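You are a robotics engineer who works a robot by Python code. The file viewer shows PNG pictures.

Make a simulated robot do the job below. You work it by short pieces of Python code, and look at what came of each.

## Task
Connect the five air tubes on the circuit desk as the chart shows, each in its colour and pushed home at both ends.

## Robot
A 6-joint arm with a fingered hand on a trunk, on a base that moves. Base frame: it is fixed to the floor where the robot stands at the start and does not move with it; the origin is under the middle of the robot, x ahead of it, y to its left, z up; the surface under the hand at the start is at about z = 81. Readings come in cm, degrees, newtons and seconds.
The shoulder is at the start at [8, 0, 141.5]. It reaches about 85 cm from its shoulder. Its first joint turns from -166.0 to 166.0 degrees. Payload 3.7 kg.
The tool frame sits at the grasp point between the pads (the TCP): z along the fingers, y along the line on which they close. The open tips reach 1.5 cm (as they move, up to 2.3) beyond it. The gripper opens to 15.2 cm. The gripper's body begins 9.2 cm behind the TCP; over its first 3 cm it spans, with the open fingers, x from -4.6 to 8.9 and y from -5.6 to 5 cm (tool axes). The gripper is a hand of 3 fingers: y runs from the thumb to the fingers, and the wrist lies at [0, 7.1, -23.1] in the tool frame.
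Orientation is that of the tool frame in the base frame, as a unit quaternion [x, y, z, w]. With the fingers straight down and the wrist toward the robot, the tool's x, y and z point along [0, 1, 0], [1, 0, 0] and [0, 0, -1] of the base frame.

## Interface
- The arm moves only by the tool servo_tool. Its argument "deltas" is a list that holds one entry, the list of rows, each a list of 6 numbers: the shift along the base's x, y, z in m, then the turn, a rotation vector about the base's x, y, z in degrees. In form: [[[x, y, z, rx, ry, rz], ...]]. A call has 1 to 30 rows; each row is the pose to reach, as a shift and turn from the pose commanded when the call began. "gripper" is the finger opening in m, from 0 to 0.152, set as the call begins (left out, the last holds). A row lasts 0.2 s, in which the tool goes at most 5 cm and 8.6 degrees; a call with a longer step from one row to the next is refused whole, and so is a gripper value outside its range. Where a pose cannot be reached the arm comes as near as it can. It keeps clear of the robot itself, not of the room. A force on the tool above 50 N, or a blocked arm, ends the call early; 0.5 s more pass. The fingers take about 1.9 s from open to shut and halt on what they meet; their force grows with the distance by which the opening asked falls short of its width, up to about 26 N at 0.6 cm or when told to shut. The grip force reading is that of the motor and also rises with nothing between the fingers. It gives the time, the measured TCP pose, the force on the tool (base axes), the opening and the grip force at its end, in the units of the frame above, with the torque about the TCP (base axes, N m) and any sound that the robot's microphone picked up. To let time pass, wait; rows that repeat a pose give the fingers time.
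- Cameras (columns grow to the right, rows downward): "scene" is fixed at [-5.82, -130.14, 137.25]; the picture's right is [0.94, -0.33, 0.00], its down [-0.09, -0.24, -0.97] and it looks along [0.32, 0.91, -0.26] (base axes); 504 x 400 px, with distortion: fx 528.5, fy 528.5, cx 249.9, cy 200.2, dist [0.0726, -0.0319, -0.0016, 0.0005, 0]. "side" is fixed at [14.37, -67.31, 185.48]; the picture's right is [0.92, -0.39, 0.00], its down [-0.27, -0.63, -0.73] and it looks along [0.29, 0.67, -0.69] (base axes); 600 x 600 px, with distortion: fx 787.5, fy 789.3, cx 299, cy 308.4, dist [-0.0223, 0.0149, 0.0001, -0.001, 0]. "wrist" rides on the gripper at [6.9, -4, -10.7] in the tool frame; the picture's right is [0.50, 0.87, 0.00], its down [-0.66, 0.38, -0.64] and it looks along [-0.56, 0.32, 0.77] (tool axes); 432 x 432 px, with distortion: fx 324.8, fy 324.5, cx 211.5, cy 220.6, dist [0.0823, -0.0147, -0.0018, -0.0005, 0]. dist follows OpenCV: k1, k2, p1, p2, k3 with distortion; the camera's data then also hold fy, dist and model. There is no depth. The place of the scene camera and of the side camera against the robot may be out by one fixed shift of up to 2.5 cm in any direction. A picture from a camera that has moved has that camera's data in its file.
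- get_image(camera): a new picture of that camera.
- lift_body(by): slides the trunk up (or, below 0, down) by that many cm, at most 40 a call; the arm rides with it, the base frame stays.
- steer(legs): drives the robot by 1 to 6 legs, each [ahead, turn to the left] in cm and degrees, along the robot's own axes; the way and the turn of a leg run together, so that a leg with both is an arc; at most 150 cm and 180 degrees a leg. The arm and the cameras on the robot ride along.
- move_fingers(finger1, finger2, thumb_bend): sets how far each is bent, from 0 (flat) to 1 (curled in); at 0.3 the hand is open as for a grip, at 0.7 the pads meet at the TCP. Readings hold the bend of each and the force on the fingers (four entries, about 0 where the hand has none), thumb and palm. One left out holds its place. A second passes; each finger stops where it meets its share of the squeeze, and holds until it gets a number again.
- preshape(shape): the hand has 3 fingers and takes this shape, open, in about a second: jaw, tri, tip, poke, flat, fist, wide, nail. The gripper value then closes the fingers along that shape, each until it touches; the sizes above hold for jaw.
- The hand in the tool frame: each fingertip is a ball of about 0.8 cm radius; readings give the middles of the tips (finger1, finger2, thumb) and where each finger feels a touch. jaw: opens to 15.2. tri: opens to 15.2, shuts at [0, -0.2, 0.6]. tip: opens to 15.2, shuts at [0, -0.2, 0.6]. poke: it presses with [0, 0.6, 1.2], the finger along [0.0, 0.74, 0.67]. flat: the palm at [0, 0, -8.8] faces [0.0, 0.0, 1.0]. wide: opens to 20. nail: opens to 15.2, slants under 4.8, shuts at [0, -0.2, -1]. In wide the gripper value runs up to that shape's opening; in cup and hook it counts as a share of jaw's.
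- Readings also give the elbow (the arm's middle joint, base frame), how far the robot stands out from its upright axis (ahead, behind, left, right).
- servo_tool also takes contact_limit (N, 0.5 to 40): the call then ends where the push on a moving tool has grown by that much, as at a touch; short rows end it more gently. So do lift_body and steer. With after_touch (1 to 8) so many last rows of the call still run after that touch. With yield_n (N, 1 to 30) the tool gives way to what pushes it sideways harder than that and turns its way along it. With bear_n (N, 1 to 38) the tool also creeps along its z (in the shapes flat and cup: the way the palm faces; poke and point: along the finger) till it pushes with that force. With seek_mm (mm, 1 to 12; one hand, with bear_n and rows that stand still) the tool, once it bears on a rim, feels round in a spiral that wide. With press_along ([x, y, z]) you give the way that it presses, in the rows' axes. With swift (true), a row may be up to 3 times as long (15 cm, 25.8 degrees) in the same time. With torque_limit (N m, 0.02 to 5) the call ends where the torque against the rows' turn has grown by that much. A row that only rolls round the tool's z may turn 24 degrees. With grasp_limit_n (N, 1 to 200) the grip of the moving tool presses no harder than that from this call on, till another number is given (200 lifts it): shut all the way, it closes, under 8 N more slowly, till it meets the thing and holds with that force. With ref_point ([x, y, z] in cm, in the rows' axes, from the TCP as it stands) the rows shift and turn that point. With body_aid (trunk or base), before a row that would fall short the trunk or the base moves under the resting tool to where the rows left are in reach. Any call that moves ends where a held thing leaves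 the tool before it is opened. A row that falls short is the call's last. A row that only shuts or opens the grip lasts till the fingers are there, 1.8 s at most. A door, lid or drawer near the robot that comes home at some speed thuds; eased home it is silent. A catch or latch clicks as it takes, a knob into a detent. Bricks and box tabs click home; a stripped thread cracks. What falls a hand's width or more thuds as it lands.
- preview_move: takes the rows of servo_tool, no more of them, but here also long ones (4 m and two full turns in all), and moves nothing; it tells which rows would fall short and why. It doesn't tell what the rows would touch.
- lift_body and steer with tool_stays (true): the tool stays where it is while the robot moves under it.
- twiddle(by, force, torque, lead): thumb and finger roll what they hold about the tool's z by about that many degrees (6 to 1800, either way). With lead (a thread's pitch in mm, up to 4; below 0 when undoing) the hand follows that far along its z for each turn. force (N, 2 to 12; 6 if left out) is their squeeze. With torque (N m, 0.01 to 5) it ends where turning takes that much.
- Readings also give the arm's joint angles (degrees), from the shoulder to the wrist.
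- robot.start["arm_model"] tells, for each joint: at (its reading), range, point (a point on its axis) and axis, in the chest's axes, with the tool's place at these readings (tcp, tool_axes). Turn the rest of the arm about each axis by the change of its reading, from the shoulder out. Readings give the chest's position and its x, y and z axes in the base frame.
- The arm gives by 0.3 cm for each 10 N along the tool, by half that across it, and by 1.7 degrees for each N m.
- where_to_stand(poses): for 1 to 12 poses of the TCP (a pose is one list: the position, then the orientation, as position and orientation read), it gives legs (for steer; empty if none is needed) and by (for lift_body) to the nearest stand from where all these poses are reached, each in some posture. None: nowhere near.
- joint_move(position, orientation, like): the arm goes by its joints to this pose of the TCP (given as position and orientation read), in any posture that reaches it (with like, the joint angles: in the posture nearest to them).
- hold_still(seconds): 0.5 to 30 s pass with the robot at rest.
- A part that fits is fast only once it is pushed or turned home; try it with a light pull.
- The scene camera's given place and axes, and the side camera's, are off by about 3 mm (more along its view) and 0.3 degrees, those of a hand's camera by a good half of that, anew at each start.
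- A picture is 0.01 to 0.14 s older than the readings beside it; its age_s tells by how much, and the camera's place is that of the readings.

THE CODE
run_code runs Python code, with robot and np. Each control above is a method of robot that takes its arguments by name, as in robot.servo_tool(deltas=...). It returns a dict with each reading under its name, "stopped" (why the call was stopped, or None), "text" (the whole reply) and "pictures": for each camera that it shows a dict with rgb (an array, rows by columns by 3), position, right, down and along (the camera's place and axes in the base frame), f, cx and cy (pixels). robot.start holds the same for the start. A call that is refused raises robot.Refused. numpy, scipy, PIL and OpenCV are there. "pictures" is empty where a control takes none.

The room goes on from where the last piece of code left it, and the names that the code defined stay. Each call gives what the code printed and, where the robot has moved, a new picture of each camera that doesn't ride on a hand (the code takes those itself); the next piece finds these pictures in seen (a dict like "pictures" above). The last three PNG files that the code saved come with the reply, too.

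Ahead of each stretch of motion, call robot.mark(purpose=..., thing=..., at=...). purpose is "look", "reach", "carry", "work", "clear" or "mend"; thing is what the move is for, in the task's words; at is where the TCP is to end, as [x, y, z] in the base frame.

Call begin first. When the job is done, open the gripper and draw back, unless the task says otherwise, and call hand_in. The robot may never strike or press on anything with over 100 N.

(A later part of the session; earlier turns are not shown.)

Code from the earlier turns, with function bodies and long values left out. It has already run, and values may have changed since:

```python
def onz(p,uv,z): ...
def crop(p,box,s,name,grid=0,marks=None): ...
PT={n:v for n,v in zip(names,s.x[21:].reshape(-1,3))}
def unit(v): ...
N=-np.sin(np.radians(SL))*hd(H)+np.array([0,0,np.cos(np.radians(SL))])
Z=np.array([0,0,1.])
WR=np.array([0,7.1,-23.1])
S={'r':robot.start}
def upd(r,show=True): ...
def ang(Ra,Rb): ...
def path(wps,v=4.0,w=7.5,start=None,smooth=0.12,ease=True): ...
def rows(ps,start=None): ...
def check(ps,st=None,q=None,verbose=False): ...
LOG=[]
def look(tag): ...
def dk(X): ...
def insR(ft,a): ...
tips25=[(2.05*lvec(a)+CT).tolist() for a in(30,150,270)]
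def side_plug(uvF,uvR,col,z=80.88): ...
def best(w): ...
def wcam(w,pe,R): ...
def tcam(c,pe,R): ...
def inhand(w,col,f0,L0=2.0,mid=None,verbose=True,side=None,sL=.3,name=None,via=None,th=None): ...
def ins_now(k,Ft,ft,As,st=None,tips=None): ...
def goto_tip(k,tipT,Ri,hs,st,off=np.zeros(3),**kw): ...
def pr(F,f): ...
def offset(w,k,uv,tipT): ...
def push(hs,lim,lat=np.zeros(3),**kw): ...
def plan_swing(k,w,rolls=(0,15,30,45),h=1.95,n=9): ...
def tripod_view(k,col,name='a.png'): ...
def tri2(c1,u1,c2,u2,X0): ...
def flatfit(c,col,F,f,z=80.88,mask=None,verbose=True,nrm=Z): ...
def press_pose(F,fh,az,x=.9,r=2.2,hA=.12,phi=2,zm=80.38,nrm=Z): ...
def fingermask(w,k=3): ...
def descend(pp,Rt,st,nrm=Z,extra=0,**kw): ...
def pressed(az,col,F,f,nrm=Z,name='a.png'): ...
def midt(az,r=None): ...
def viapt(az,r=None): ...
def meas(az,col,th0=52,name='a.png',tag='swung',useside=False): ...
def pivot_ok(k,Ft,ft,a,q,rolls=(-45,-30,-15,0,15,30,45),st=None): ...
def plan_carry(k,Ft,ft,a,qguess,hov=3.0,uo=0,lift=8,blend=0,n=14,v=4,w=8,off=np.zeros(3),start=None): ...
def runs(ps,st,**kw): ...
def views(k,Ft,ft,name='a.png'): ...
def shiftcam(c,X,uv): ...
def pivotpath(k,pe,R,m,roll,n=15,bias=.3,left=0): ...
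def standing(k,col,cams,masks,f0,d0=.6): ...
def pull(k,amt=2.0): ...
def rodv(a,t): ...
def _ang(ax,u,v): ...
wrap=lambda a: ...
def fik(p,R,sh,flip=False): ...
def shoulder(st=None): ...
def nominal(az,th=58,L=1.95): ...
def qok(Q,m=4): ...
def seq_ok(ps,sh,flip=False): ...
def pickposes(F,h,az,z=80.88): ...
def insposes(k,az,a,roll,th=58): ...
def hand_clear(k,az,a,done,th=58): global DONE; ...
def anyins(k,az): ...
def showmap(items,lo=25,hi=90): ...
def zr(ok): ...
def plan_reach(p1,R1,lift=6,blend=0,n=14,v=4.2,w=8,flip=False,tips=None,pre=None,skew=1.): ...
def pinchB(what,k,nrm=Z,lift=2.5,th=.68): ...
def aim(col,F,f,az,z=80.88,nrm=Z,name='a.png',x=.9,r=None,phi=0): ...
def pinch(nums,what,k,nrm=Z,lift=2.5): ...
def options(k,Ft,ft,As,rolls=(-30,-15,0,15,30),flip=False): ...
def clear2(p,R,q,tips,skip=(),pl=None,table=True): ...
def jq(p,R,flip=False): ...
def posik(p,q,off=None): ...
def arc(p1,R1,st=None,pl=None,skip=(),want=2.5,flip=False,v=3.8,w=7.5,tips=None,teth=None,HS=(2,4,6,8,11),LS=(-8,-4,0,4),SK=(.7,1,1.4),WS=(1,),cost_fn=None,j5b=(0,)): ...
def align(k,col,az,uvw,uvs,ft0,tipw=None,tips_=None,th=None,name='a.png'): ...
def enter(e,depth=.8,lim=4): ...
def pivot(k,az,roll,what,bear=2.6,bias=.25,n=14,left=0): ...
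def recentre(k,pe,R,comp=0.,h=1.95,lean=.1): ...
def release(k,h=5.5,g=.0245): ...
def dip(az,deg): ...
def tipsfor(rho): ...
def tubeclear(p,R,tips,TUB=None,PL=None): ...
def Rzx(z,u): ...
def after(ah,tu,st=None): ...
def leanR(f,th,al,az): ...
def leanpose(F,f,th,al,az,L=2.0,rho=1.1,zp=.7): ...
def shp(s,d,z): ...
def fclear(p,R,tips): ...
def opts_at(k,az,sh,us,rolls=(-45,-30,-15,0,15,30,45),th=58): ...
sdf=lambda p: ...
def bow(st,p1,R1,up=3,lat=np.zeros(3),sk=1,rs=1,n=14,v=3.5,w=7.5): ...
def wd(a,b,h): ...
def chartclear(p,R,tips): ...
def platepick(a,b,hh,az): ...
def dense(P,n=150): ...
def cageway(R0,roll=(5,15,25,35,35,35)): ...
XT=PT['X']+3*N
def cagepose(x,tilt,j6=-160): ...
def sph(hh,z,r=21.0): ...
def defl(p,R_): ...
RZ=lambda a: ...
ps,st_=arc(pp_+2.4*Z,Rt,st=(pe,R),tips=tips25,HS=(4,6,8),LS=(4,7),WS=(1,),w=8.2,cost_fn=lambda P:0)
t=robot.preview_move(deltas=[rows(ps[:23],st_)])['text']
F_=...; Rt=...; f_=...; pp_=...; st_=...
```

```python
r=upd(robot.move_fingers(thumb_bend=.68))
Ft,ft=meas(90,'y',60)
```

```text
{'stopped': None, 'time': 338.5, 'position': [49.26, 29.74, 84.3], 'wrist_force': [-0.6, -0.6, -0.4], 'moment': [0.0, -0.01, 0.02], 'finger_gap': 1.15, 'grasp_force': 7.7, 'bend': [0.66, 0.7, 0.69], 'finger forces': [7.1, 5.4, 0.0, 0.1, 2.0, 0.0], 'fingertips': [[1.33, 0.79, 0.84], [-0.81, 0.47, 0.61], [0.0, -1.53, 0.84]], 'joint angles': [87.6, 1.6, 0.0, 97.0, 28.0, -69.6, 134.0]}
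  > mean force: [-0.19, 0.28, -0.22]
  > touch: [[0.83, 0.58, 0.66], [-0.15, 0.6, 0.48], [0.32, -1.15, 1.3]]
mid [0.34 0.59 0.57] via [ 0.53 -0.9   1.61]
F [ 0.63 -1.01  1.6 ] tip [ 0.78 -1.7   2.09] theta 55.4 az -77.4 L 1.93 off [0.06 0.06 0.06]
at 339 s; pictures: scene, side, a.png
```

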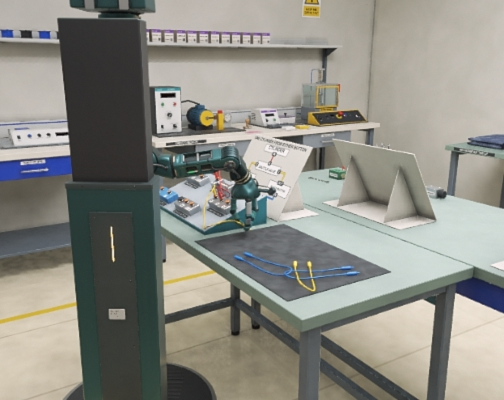

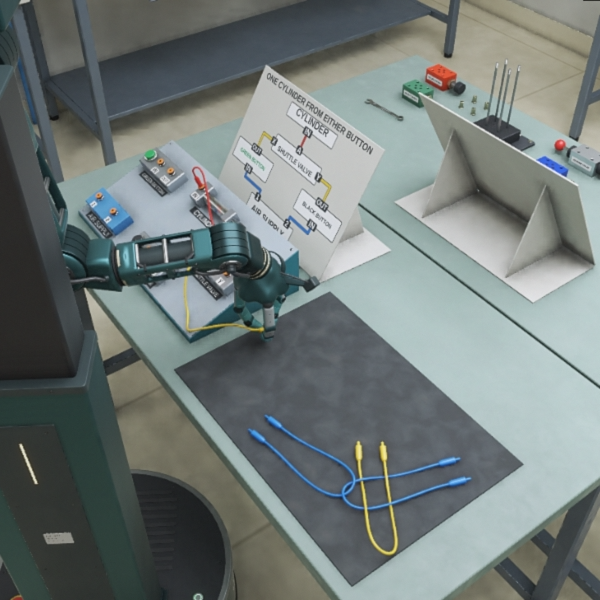

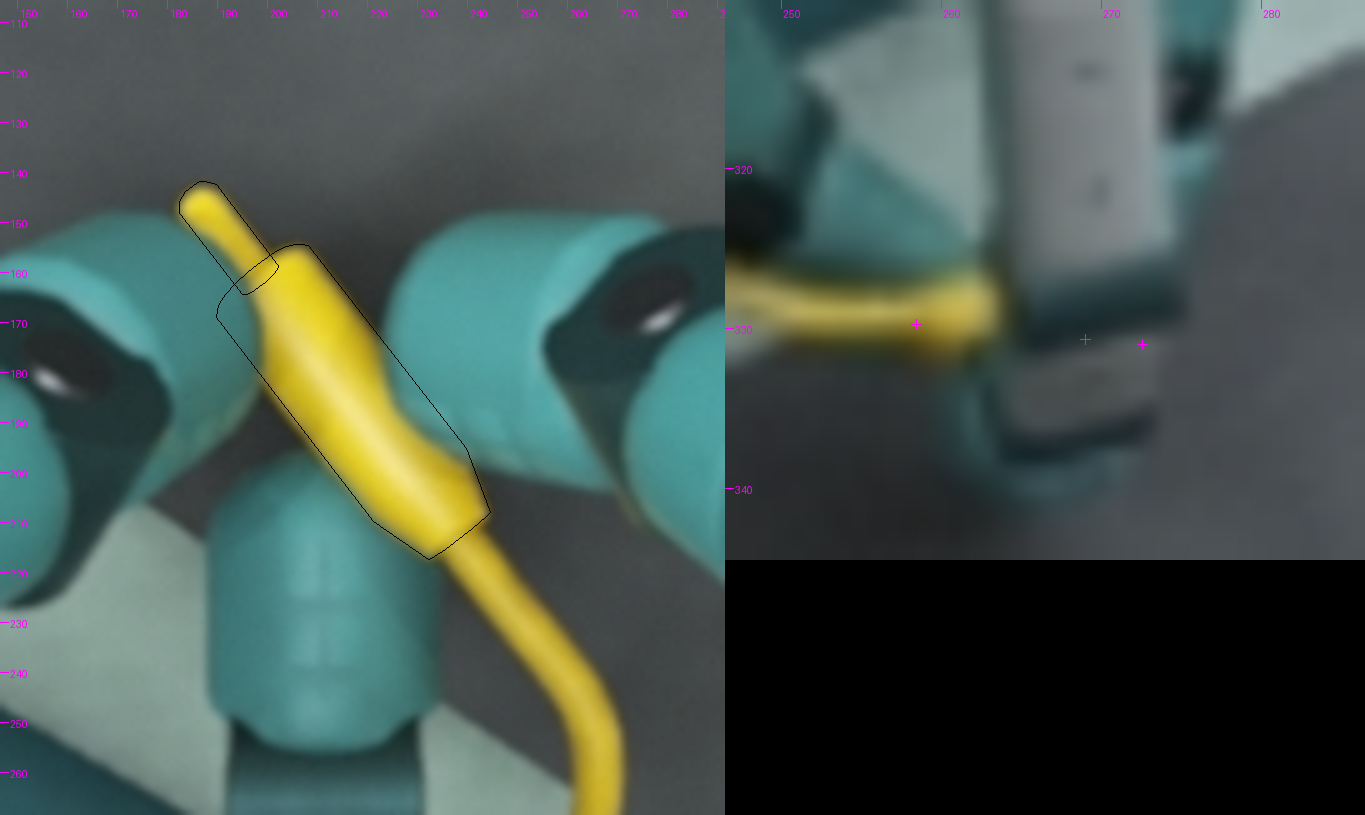

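```python
r=upd(robot.move_fingers(finger1=.697,thumb_bend=.684))
Ft,ft=meas(90,'y',55)
for t in np.array(S['r']['fingertips']): d=t-Ft;print('ahead of sleeve front %.2f lateral %.2f'%(d@ft,np.linalg.norm(d-(d@ft)*ft)))
```

```text
{'stopped': None, 'time': 339.5, 'position': [49.26, 29.74, 84.3], 'wrist_force': [0.1, -0.3, -0.8], 'moment': [-0.02, -0.04, 0.01], 'finger_gap': 1.57, 'grasp_force': 5.5, 'bend': [0.66, 0.7, 0.67], 'finger forces': [4.8, 4.5, 0.0, 0.0, 1.0, 0.0], 'fingertips': [[1.33, 0.79, 0.84], [-0.78, 0.52, 0.47], [-0.01, -1.98, 1.02]], 'joint angles': [87.6, 1.6, 0.0, 97.0, 28.0, -69.6, 134.0]}
  > mean force: [0.11, 0.02, -0.17]
  > touch: [[0.69, 0.6, 0.75], [-0.16, 0.52, 0.53], [0.21, -1.33, 1.16]]
mid [0.26 0.56 0.64] via [ 0.35 -0.91  1.25]
F [ 0.53 -1.19  1.25] tip [ 0.66 -1.97  1.58] theta 67.3 az -80.2 L 1.87 off [0.03 0.05 0.11]
ahead of sleeve front -1.84 lateral 1.17
ahead of sleeve front -2.07 lateral 1.00
ahead of sleeve front 0.54 lateral 0.82
at 339 s; pictures: scene, side, a.png
```

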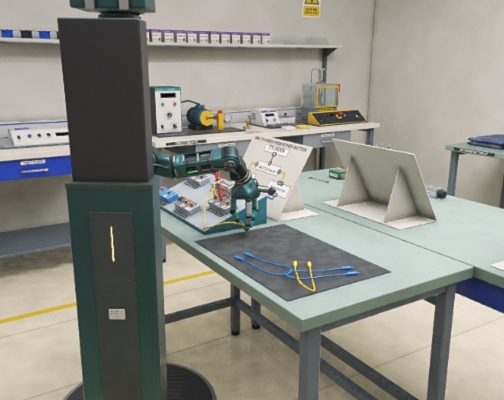

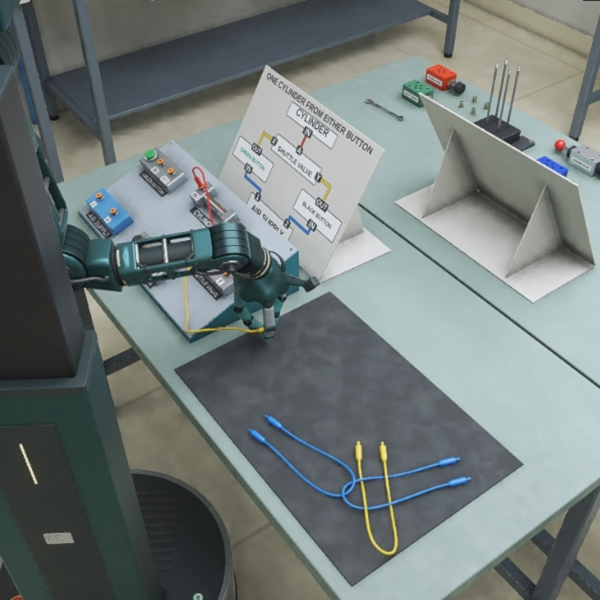

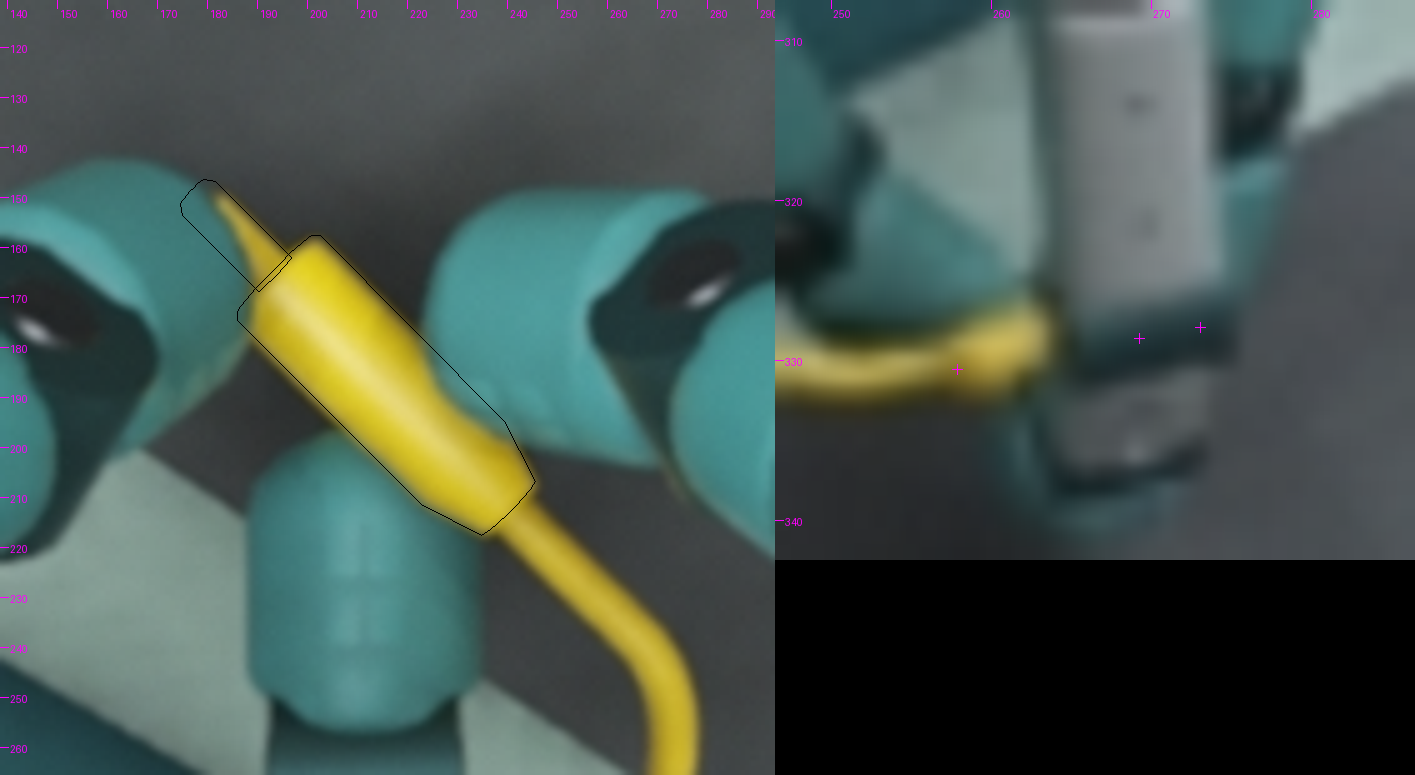

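```python
r=upd(robot.move_fingers(finger2=.732,thumb_bend=.645))
Ft,ft=meas(90,'y',63)
for t in np.array(S['r']['fingertips']): d=t-Ft;print('ahead of sleeve front %.2f lateral %.2f'%(d@ft,np.linalg.norm(d-(d@ft)*ft)))
```

```text
{'stopped': None, 'time': 340.4, 'position': [49.26, 29.74, 84.3], 'wrist_force': [0.6, 0.2, -0.5], 'moment': [0.0, 0.01, 0.0], 'finger_gap': 2.49, 'grasp_force': 7.1, 'bend': [0.63, 0.77, 0.63], 'finger forces': [5.7, 6.8, 0.0, 0.0, 0.0, 0.0], 'fingertips': [[1.67, 0.97, 0.86], [0.49, -0.31, -0.3], [0.04, -2.75, 0.9]], 'joint angles': [87.6, 1.6, 0.0, 97.0, 28.0, -69.6, 134.0]}
  > mean force: [0.03, -0.12, -0.02]
  > touch: [[1.59, 0.57, 0.42], [0.98, 0.07, 0.01], -]
mid [1.29 0.32 0.21] via None
F [ 2.89 -1.09  0.14] tip [ 3.5  -1.67  0.28] theta 80.6 az -43.2 L 2.09 off [-0.1  -0.    0.41]
ahead of sleeve front -2.15 lateral 1.27
ahead of sleeve front -2.32 lateral 1.07
ahead of sleeve front -0.80 lateral 3.28
at 341 s; pictures: scene, side, a.png
```

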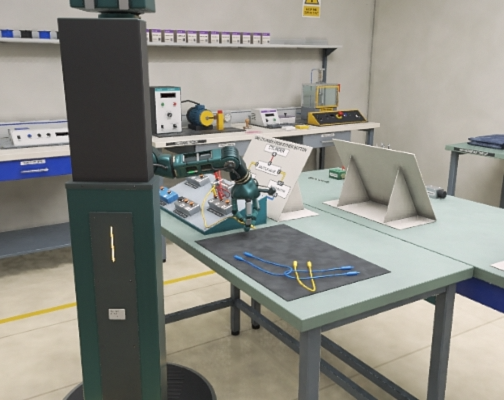

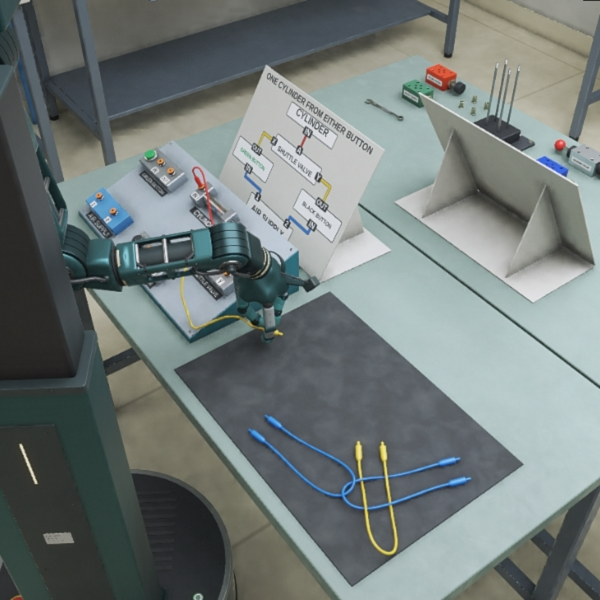

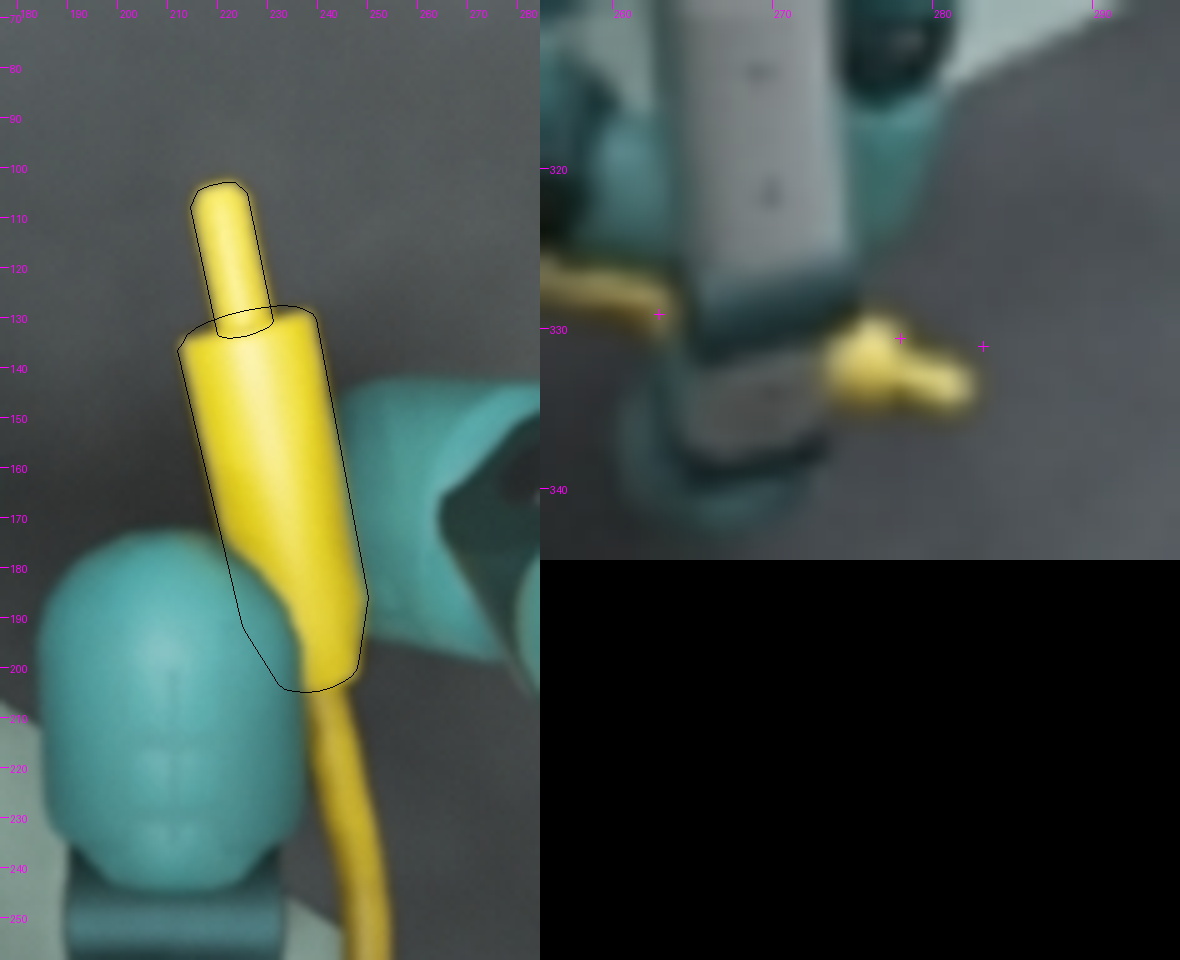

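```python
pe,R=best(LOG[-1]);cP=pe+R@(Ft-1.2*ft);hd0=np.degrees(np.arctan2((R@ft)[1],(R@ft)[0]));print('plug heading',hd0,cP)
R1=RZ(38)@R;p1=np.array([50.3,28.6,0])-(R1@(Ft-1.2*ft))*[1,1,0];p1[2]=80.38+1.85+.25
ps=path([(p1,R1)],v=1,w=7,start=(pe,R));wv,Q=check(ps);print(min(clear2(p,Rr,q,S['r']['fingertips'],table=False) for (p,Rr),q in zip(ps,Q[1:])));assert wv<.1
robot.mark(purpose='mend',thing='yellow plug: set it down to take it anew',at=p1.tolist())
r=runs(ps,(pe,R))
r=upd(robot.servo_tool(deltas=[[[0,0,h/100,0,0,0] for h in(0,0,0,.3,1.0,1.7,2.0)]],gripper=.03))
w=look('set down');crop(w,(100,60,340,300),4,'a.png',20)
```

```text
plug heading -21.670924356959517 [50.3  28.06 84.34]
rows 8 worst 0.0 maxstep 7.0 min [ 88.   2.  85.  28. -90.  95.] max [ 92.   8.  97.  40. -70. 134.] end [ 92.   8.  85.  40. -90.  95.]
(np.float64(2.9693928351277927), 'box5')
{'stopped': None, 'time': 342.5, 'position': [48.43, 29.3, 82.42], 'wrist_force': [-0.5, 0.1, -1.4], 'moment': [0.02, 0.02, -0.02], 'finger_gap': 2.45, 'grasp_force': 5.5, 'bend': [0.63, 0.79, 0.64], 'finger forces': [5.7, 6.2, 0.1, 0.0, 0.0, 0.0], 'fingertips': [[1.56, 0.87, 0.87], [0.75, -0.58, -0.66], [0.04, -2.57, 0.88]], 'joint angles': [92.3, 7.9, 0.0, 85.2, 39.8, -89.7, 95.3]}
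  > touch: [[1.7, 0.71, 0.16], [1.21, 0.05, -0.21], -]
  > joints allow a turn about the tool's z of: [70.0, -50.0]
{'stopped': None, 'time': 344.9, 'position': [48.38, 29.29, 84.4], 'wrist_force': [0.2, 0.1, -0.1], 'moment': [0.0, 0.02, 0.01], 'finger_gap': 2.97, 'grasp_force': 0.1, 'bend': [0.62, 0.62, 0.62], 'finger forces': [0.1, 0.0, 0.1, 0.0, 0.1, 0.0], 'fingertips': [[2.0, 1.21, 0.55], [-2.02, 1.12, 0.64], [-0.02, -2.32, 0.57]], 'joint angles': [92.3, 7.6, 0.0, 90.0, 39.8, -93.1, 98.2]}
  > joints allow a turn about the tool's z of: [60.0, -40.0]
at 345 s; pictures: scene, side, a.png
```

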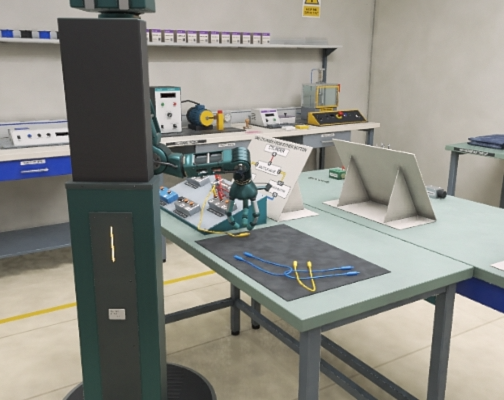

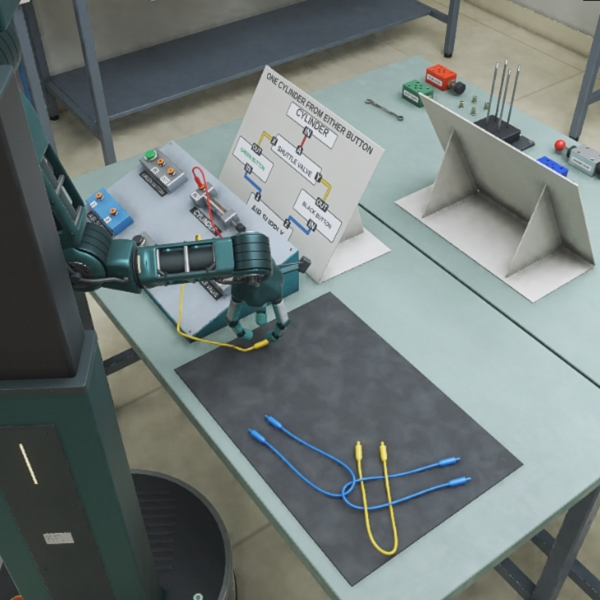

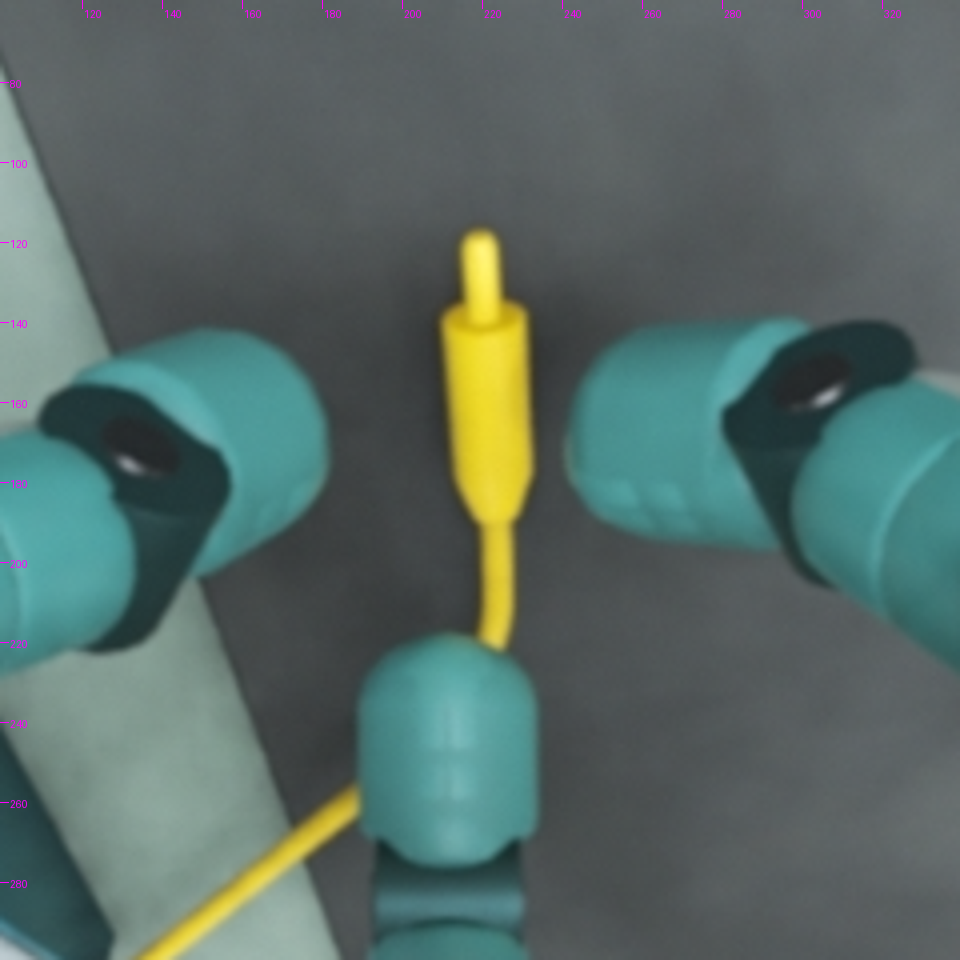

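```python
pe,R=best(w);c=wcam(w,pe,R)
a=onz(c,(221,139),80.88);b=onz(c,(223,180),80.88)
F_,f_=flatfit(c,'y',a,unit(a-b),mask=fingermask(w));f_[2]=0;f_=unit(f_)
pp_,Rt=press_pose(F_,f_,90,r=2.05,x=.9,phi=0);q=jq(pp_,Rt);print(q.round(),clear2(pp_,Rt,q,tips25,table=False))
ps=path([(pp_+2.3*Z,Rt)],v=2,w=8,start=(pe,R));wv,Q=check(ps);assert wv<.1 and Q[:,5].max()<168
robot.mark(purpose='reach',thing='yellow tube, second plug',at=pp_.tolist())
r=runs(ps,(pe,R),gripper=.0245,grasp_limit_n=22)
F_,f_,pp_,Rt,st_=aim('y',F_,f_,90,phi=0,name='b.png')
if np.linalg.norm((pp_-st_[0])[:2])<.6:
    r=descend(pp_,Rt,st_)
    pressed(90,'y',F_,f_)
```

```text
F [49.53 28.94 80.88] f [99.18 12.78 -0.28] head 7.3 rms 0.47 {}
[ 86.  -1.  96.  18. -58. 152.] (np.float64(3.4254246281308207), 'box5')
rows 9 worst 0.0 maxstep 9.0 min [ 86.  -1.  90.  17. -93.  98.] max [ 92.   8. 101.  40. -63. 153.] end [ 86.  -1. 101.  17. -63. 153.]
{'stopped': None, 'time': 347.2, 'position': [48.46, 28.59, 84.43], 'wrist_force': [0.2, -0.4, -0.2], 'moment': [-0.01, 0.01, 0.05], 'finger_gap': 2.48, 'grasp_force': 0.1, 'bend': [0.64, 0.64, 0.64], 'finger forces': [0.0, 0.1, 0.0, 0.0, 0.1, 0.0], 'fingertips': [[1.86, 1.03, 0.63], [-1.81, 1.06, 0.62], [0.0, -2.03, 0.57]], 'joint angles': [86.6, -1.2, 0.0, 100.3, 17.4, -62.7, 152.6]}
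  > joints allow a turn about the tool's z of: [10.0, -90.0]
F [49.6  28.94 80.88] f [99.37 11.25 -0.06] head 6.5 rms 0.43 {}
shift [ 0.08  0.13 -2.22] turn [-0.02  0.02 -1.05]
{'stopped': "stopped in row 8: the force on the tool changed by as much as was asked; the commanded pose now lies on the row's line, as far along as the tool got", 'time': 349.6, 'position': [48.53, 28.76, 81.94], 'wrist_force': [0.7, 0.4, 1.1], 'moment': [0.0, -0.03, 0.01], 'finger_gap': 2.48, 'grasp_force': 0.1, 'bend': [0.64, 0.64, 0.63], 'finger forces': [0.0, 0.0, 0.1, 0.0, 1.9, 0.0], 'fingertips': [[1.86, 1.03, 0.63], [-1.81, 1.06, 0.62], [0.0, -2.03, 0.57]], 'joint angles': [86.1, -1.1, 0.0, 94.9, 17.4, -57.1, 152.5]}
  > touch: [-, -, [0.14, -1.79, 1.14]]
  > joints allow a turn about the tool's z of: [10.0, -110.0]
  > stopped in row 8: the force on the tool changed by as much as was asked; the commanded pose now lies on the row's line, as far along as the tool got
moved 0.03 -0.1 yaw -3.1
  ahead -2.19 left -1.72 h 0.86
  ahead -2.22 left 1.95 h 0.87
  ahead 0.87 left 0.14 h 0.93
at 350 s; pictures: scene, side, b.png, a.png
```

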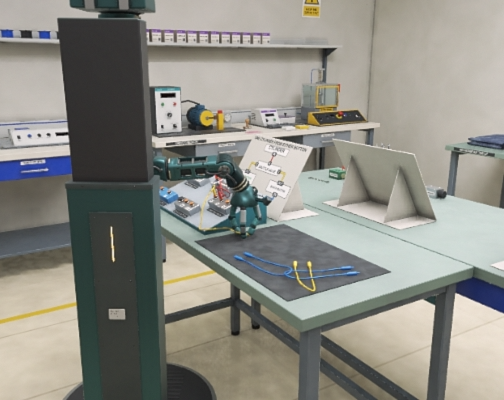

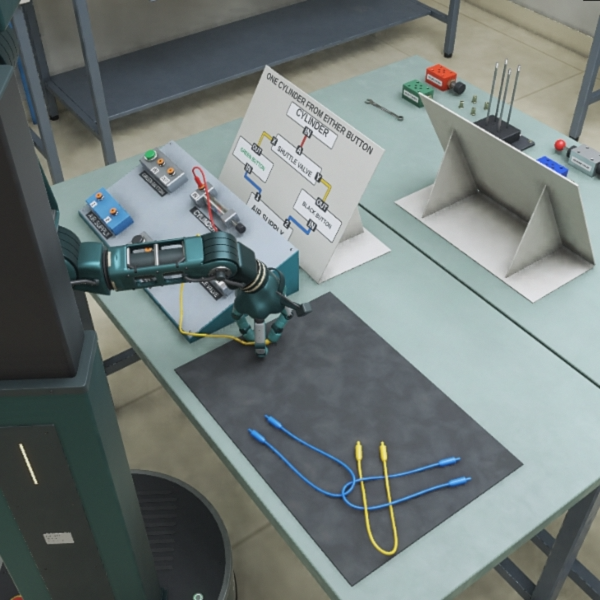

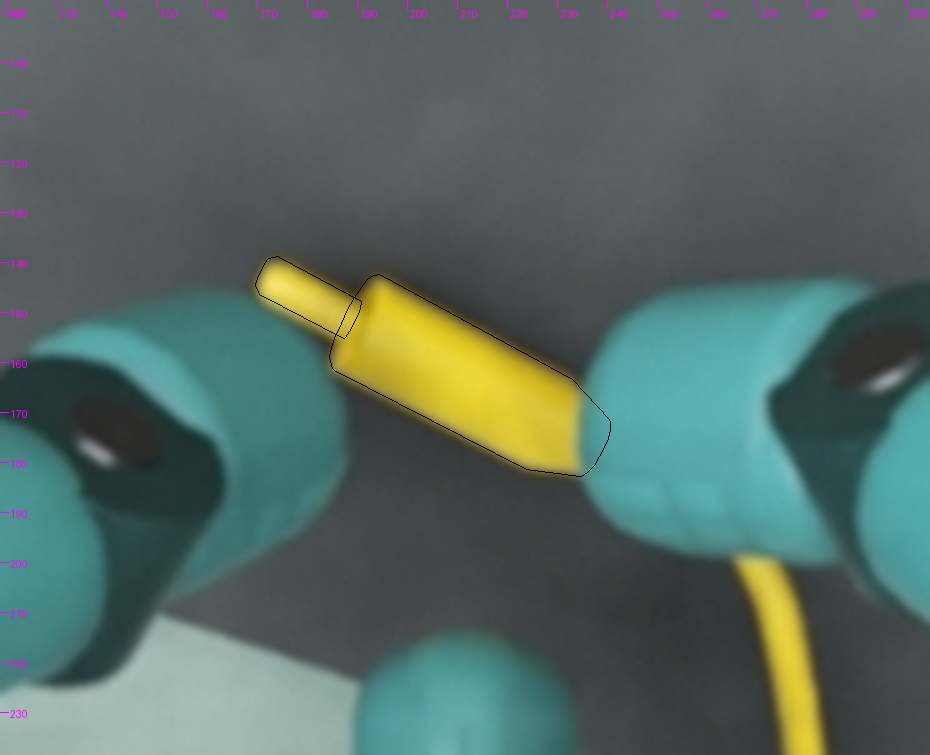

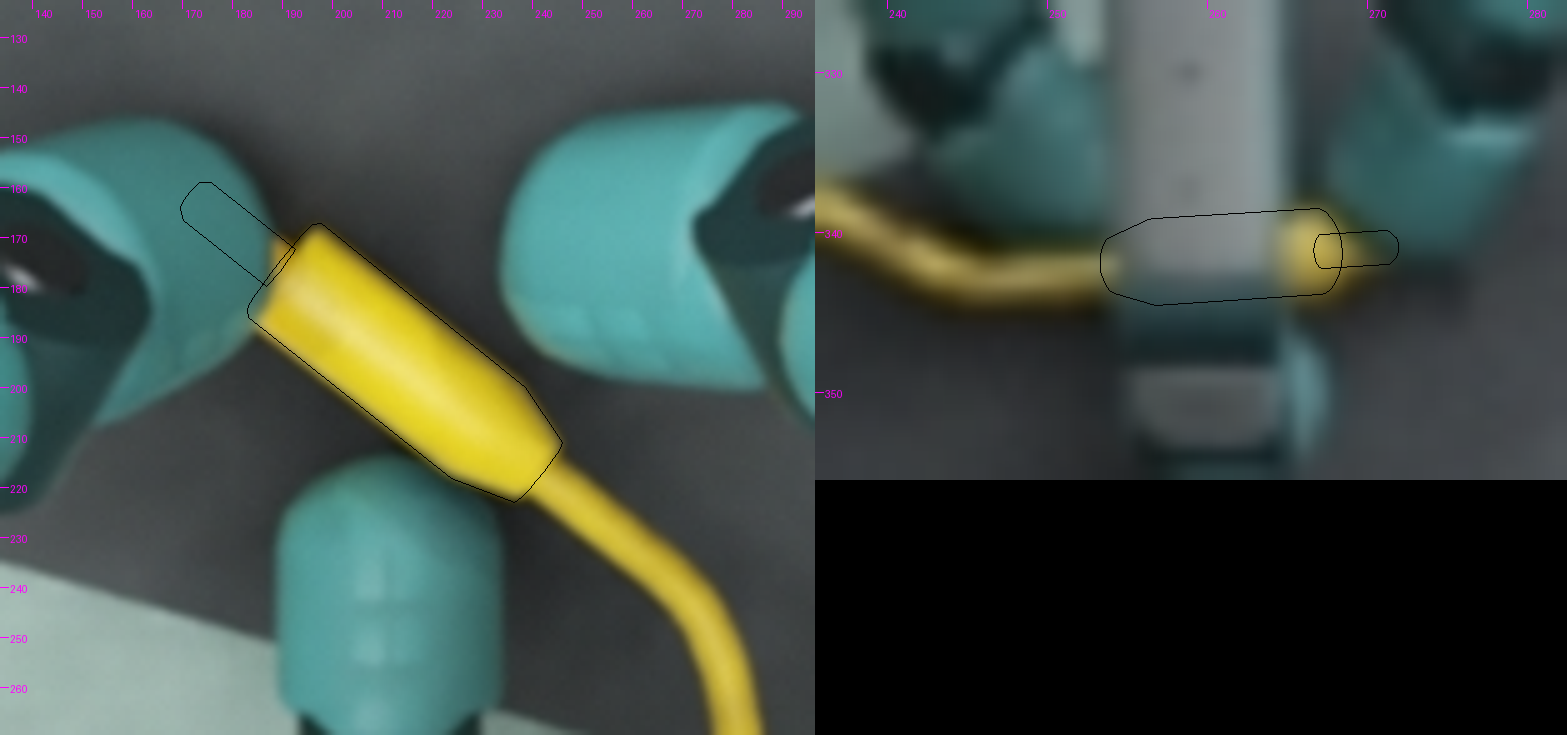

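```python
r=pinch(dict(finger1=.683,finger2=.722),'yellow tube, second plug, to GREEN BUTTON OUT','Gout')
Ft,ft=meas(90,'y',68)
```

```text
{'stopped': None, 'time': 350.7, 'position': [48.44, 28.8, 82.0], 'wrist_force': [-0.4, 0.5, 2.0], 'moment': [-0.03, 0.0, -0.02], 'finger_gap': 1.56, 'grasp_force': 8.5, 'bend': [0.67, 0.69, 0.63], 'finger forces': [7.4, 7.7, 0.0, 0.0, 1.8, 0.0], 'fingertips': [[1.23, 0.7, 0.7], [-0.85, 0.48, 0.64], [0.03, -2.1, 0.54]], 'joint angles': [86.1, -1.3, 0.0, 95.2, 17.3, -57.3, 152.6]}
  > mean force: [0.03, 0.07, 1.94]
  > touch: [[0.56, 0.7, 0.7], [-0.45, 0.59, 0.67], [0.08, -1.7, 1.2]]
{'stopped': None, 'time': 351.9, 'position': [48.45, 28.78, 84.47], 'wrist_force': [0.9, 0.0, 0.6], 'moment': [-0.02, 0.04, 0.01], 'finger_gap': 1.67, 'grasp_force': 7.7, 'bend': [0.66, 0.7, 0.64], 'finger forces': [8.0, 7.9, 0.1, 0.1, 0.2, 0.1], 'fingertips': [[1.45, 0.85, 0.62], [-0.75, 0.42, 0.63], [0.03, -2.1, 0.54]], 'joint angles': [86.0, -1.4, 0.0, 100.6, 16.3, -62.3, 154.5]}
  > touch: [[0.74, 0.83, 0.66], [-0.22, 0.59, 0.55], -]
  > joints allow a turn about the tool's z of: [10.0, -90.0]
mid [0.26 0.71 0.6 ] via None
F [ 0.62 -1.24  1.21] tip [ 0.77 -2.02  1.5 ] theta 70.1 az -79.1 L 2.06 off [0.01 0.04 0.1 ]
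at 352 s; pictures: scene, side, b.png, a.png
```

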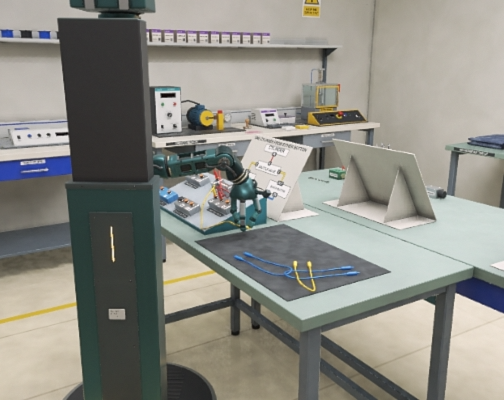

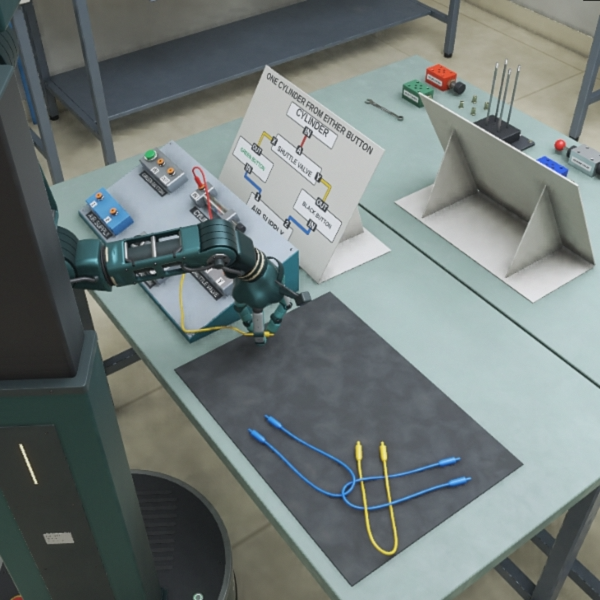

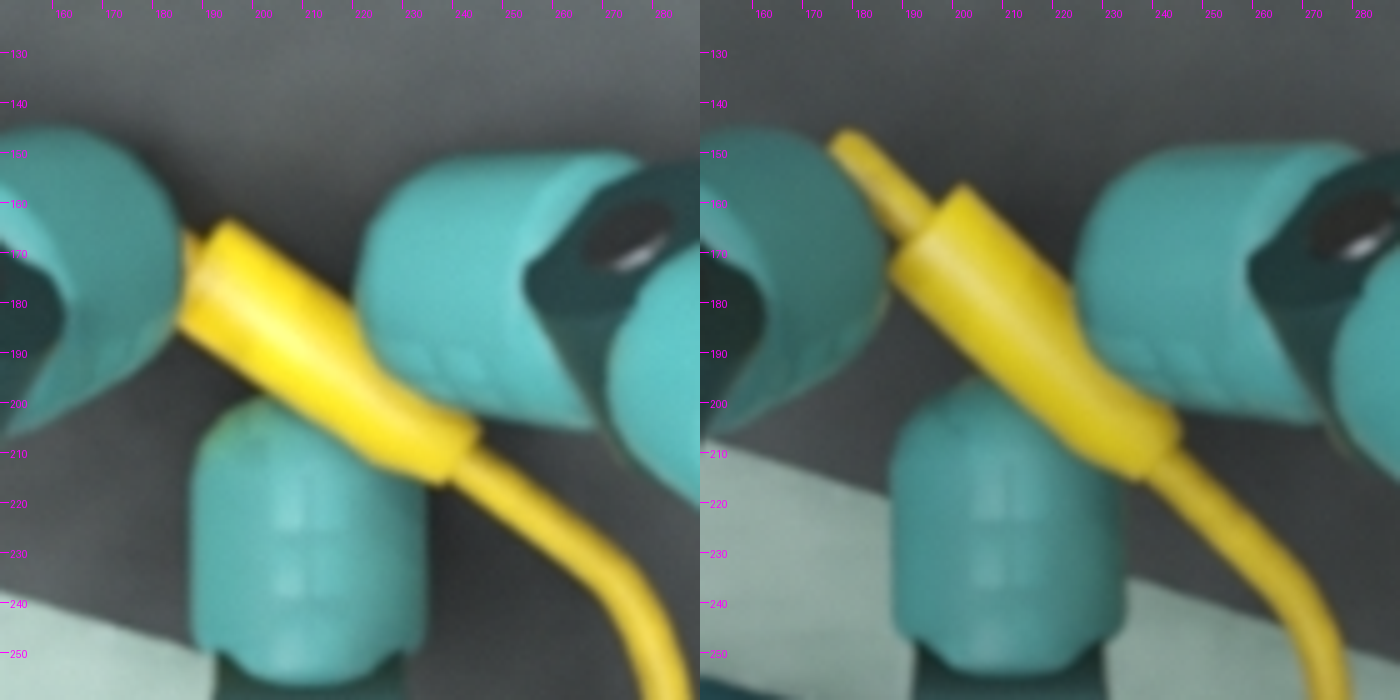

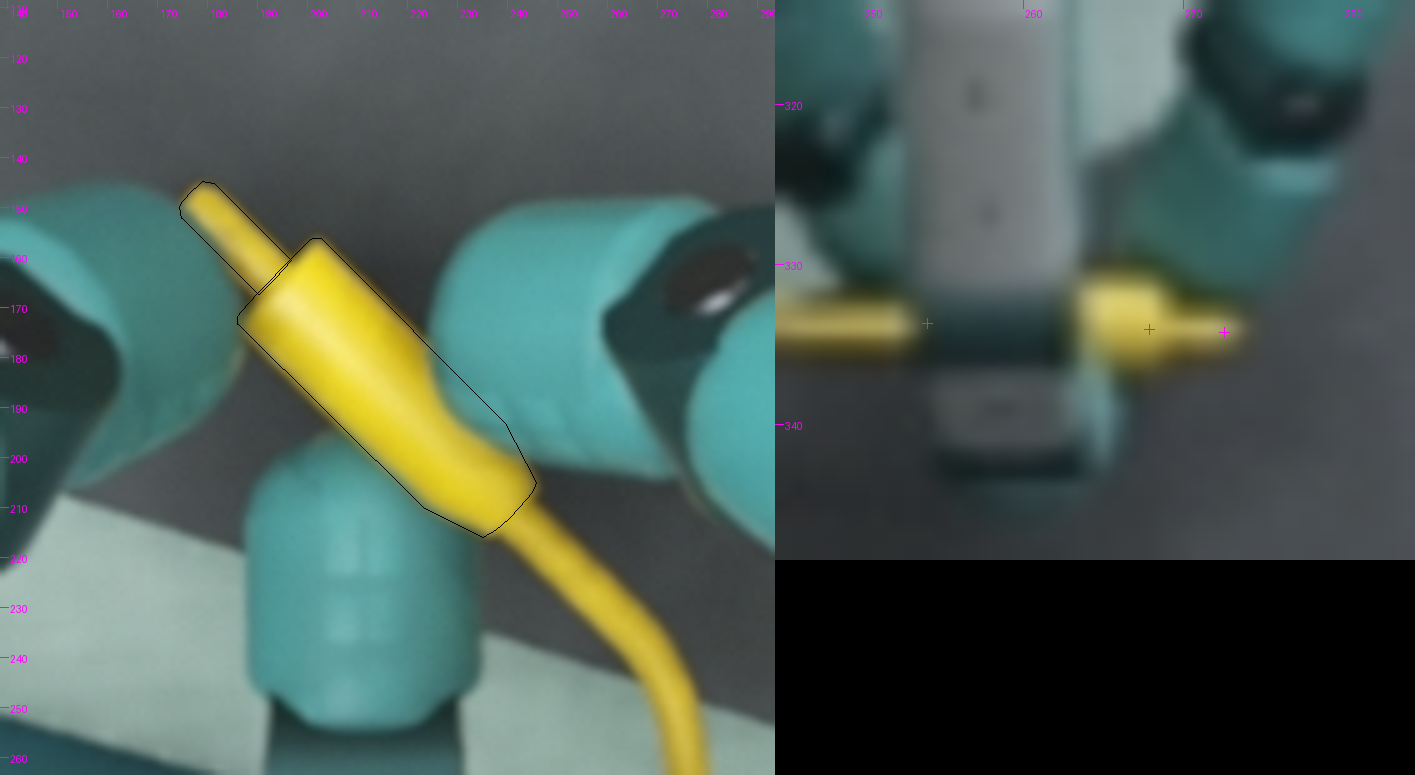

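```python
def gripinfo(Ft,ft):
    for t in np.array(S['r']['fingertips']): d=t-Ft;print('ahead of sleeve front %.2f lateral %.2f'%(d@ft,np.linalg.norm(d-(d@ft)*ft)))
r=upd(robot.move_fingers(thumb_bend=.687))
Ft,ft=meas(90,'y',56);gripinfo(Ft,ft)
```

```text
{'stopped': None, 'time': 352.9, 'position': [48.46, 28.79, 84.49], 'wrist_force': [0.3, -0.6, -0.2], 'moment': [0.01, -0.02, -0.03], 'finger_gap': 0.81, 'grasp_force': 9.3, 'bend': [0.64, 0.7, 0.7], 'finger forces': [7.9, 4.7, 0.0, 0.0, 6.1, 0.0], 'fingertips': [[1.5, 0.76, 0.85], [-0.72, 0.38, 0.65], [0.06, -1.0, 0.71]], 'joint angles': [86.0, -1.4, 0.0, 100.6, 16.3, -62.3, 154.5]}
  > mean force: [-0.14, -0.13, -0.2]
  > touch: [[0.89, 0.75, 0.81], [-0.11, 0.44, 0.58], [0.27, -0.82, 1.24]]
mid [0.39 0.59 0.7 ] via [ 0.43 -0.68  1.64]
F [ 0.89 -1.01  1.52] tip [ 1.1  -1.73  1.92] theta 62.5 az -73.4 L 1.87 off [-0.02  0.01  0.03]
ahead of sleeve front -1.66 lateral 1.10
ahead of sleeve front -1.99 lateral 1.14
ahead of sleeve front -0.59 lateral 1.00
at 353 s; pictures: scene, side, a.png
```

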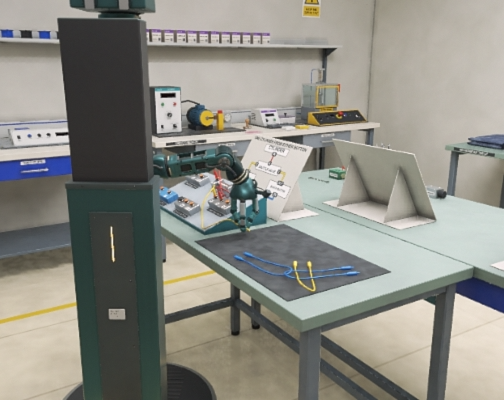

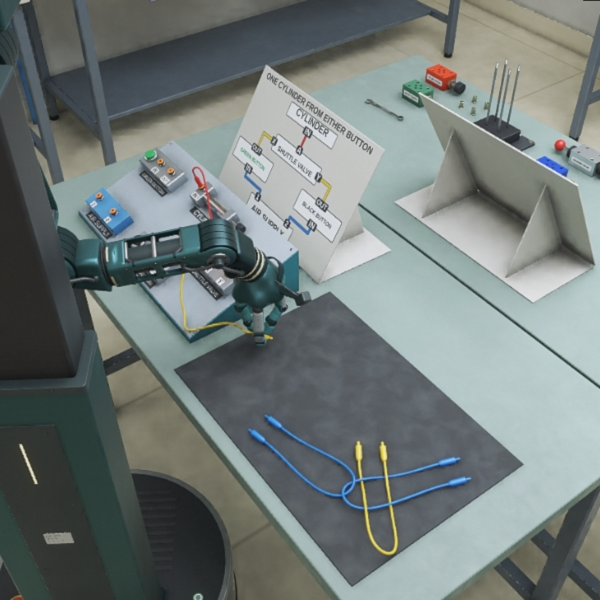

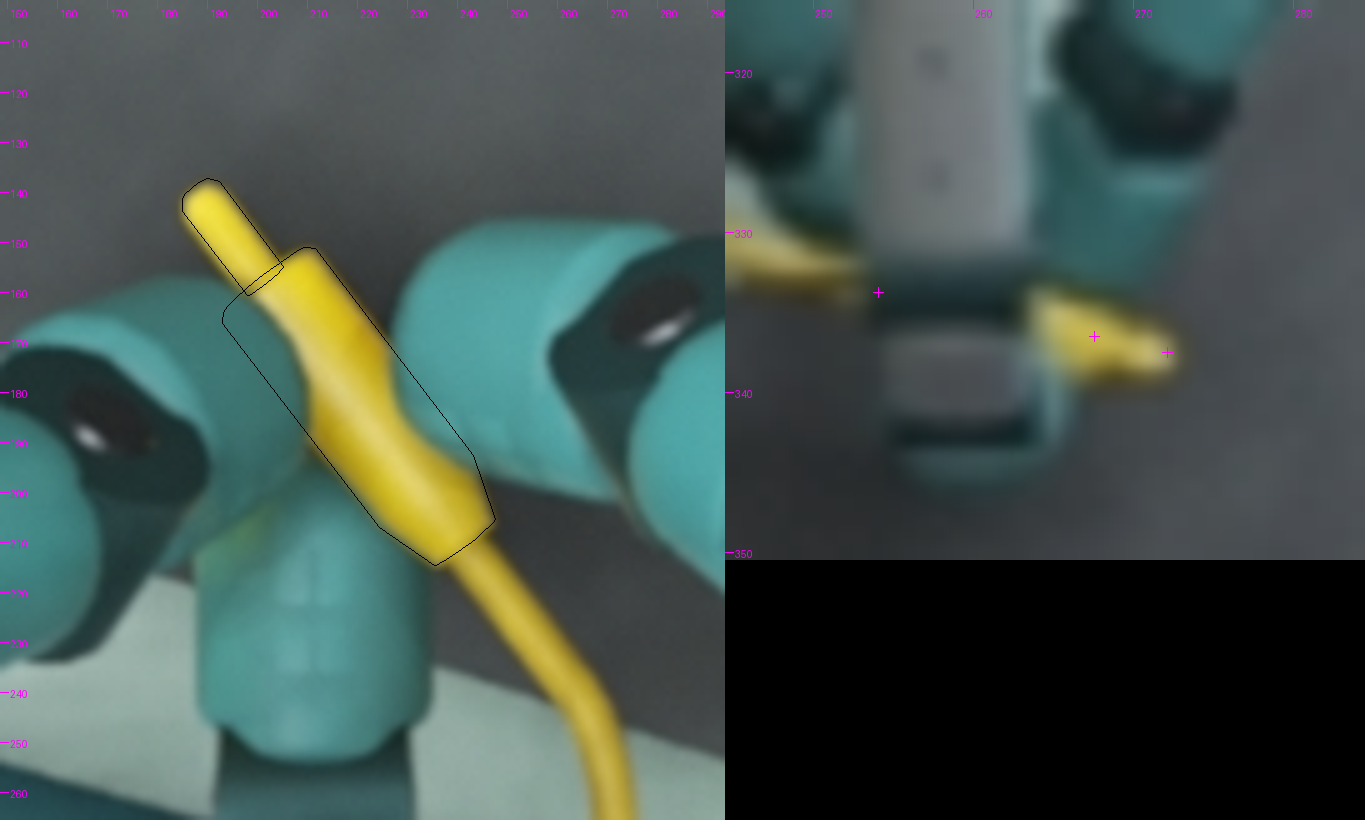

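```python
options('Gout',Ft,ft,(105,120,135,150,165,180),rolls=(-45,-30,-15,0,15,30))
for a_ in (120,135,150,165):
    Ri=insR(ft,a_);ph=PT['Gout']+1.2*N-Ri@(Ft+.96*ft);c_=wcam(LOG[-1],ph,Ri);print(a_,'cam',dk(ph+Ri@np.array([6.9,-4,-10.7]))[0].round(1),'wrist',dk(ph+Ri@WR)[0].round(1))
```

```text
105 out of reach
120 out of reach
135 out of reach
150 [ -8  30  49 -40 -87  93] [(1.1, 'box1', 16), (2.5, 'Gin', 1), (2.9, 'box0', 25)] [(-45, [28, -93, 95]), (-30, [28, -102, 83]), (-15, [26, -110, 71])]
165 [ -8  20  65 -43 -85  76] [(1.0, 'box0', 25), (1.1, 'box1', 16), (1.3, 'S1', 25)] [(-45, [28, -102, 83]), (-30, [26, -110, 71])]
180 [ -6  11  77 -44 -80  59] [(0.9, 'S1', 25), (0.9, 'box0', 25), (1.0, 'box1', 16)] [(-45, [26, -110, 71])]
120 cam [46.6  5.   3.8] wrist [49.4 -0.6 20.7]
135 cam [45.6  1.5  3.8] wrist [46.8 -4.6 20.7]
150 cam [43.7 -1.6  3.8] wrist [43.3 -7.8 20.7]
165 cam [41.  -4.   3.8] wrist [39.1 -9.9 20.7]
at 353 s; pictures: none, as the robot has not moved
```

```python
a_=153;Ri=insR(ft,a_);ph=PT['Gout']+1.2*N-Ri@(Ft+.96*ft)
ps,st_=arc(ph,Ri,pl=(Ft,ft),teth=(XT,29),HS=(8,11,14,17),LS=(-4,0,4,8),SK=(.6,.8,1),WS=(.7,1,1.4),skip=())
print([round(float(np.linalg.norm(p-XT))) for p,R_ in ps]);print(robot.preview_move(deltas=[rows(ps[:30],st_)])['text'][:120])
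```

```text
qa [ 86.  -1. 101.  16. -62. 155.] qb [ -9.  26.  58. -41. -91.  87.] bow 17 4 1 1 0 len 60 cost 60
[(3.8, 'box3'), (3.6, 'box3'), (3.4, 'archA'), (4.0, 'archA'), (6.1, 'archA'), (8.4, 'archA'), (10.4, 'archCyl'), (8.7, 'archCyl'), (7.0, 'archCyl'), (5.1, 'archCyl'), (3.3, 'archCyl'), (2.5, 'archCyl'), (4.4, 'Gout'), (1.2, 'Gout')]
rows 27 worst 0.0 maxstep 8.0 min [ -9.  -8.  58. -41. -91.  87.] max [ 86.  26. 136.  16. -62. 154.] end [ -9.  26.  58. -41. -91.  87.]
[[-12, -2, -5], [-10, 0, -1], [-6, 3, 2], [-3, 5, 6], [1, 8, 9], [5, 10, 12], [10, 12, 14], [15, 12, 14], [19, 12, 13], [23, 11, 11], [26, 10, 9], [29, 8, 7], [31, 7, 5], [33, 7, 4]]
[22, 21, 19, 17, 15, 14, 13, 13, 13, 14, 14, 15, 16, 17, 17, 18, 18, 19, 19, 20, 21, 21, 22, 23, 24, 24, 25]
every row is in reach
fingertips at the last pose, as now bent (base frame): [[44.8, 75.6, 96.0], [44.1, 73.5, 95.9], [4
at 353 s; pictures: scene, side
```

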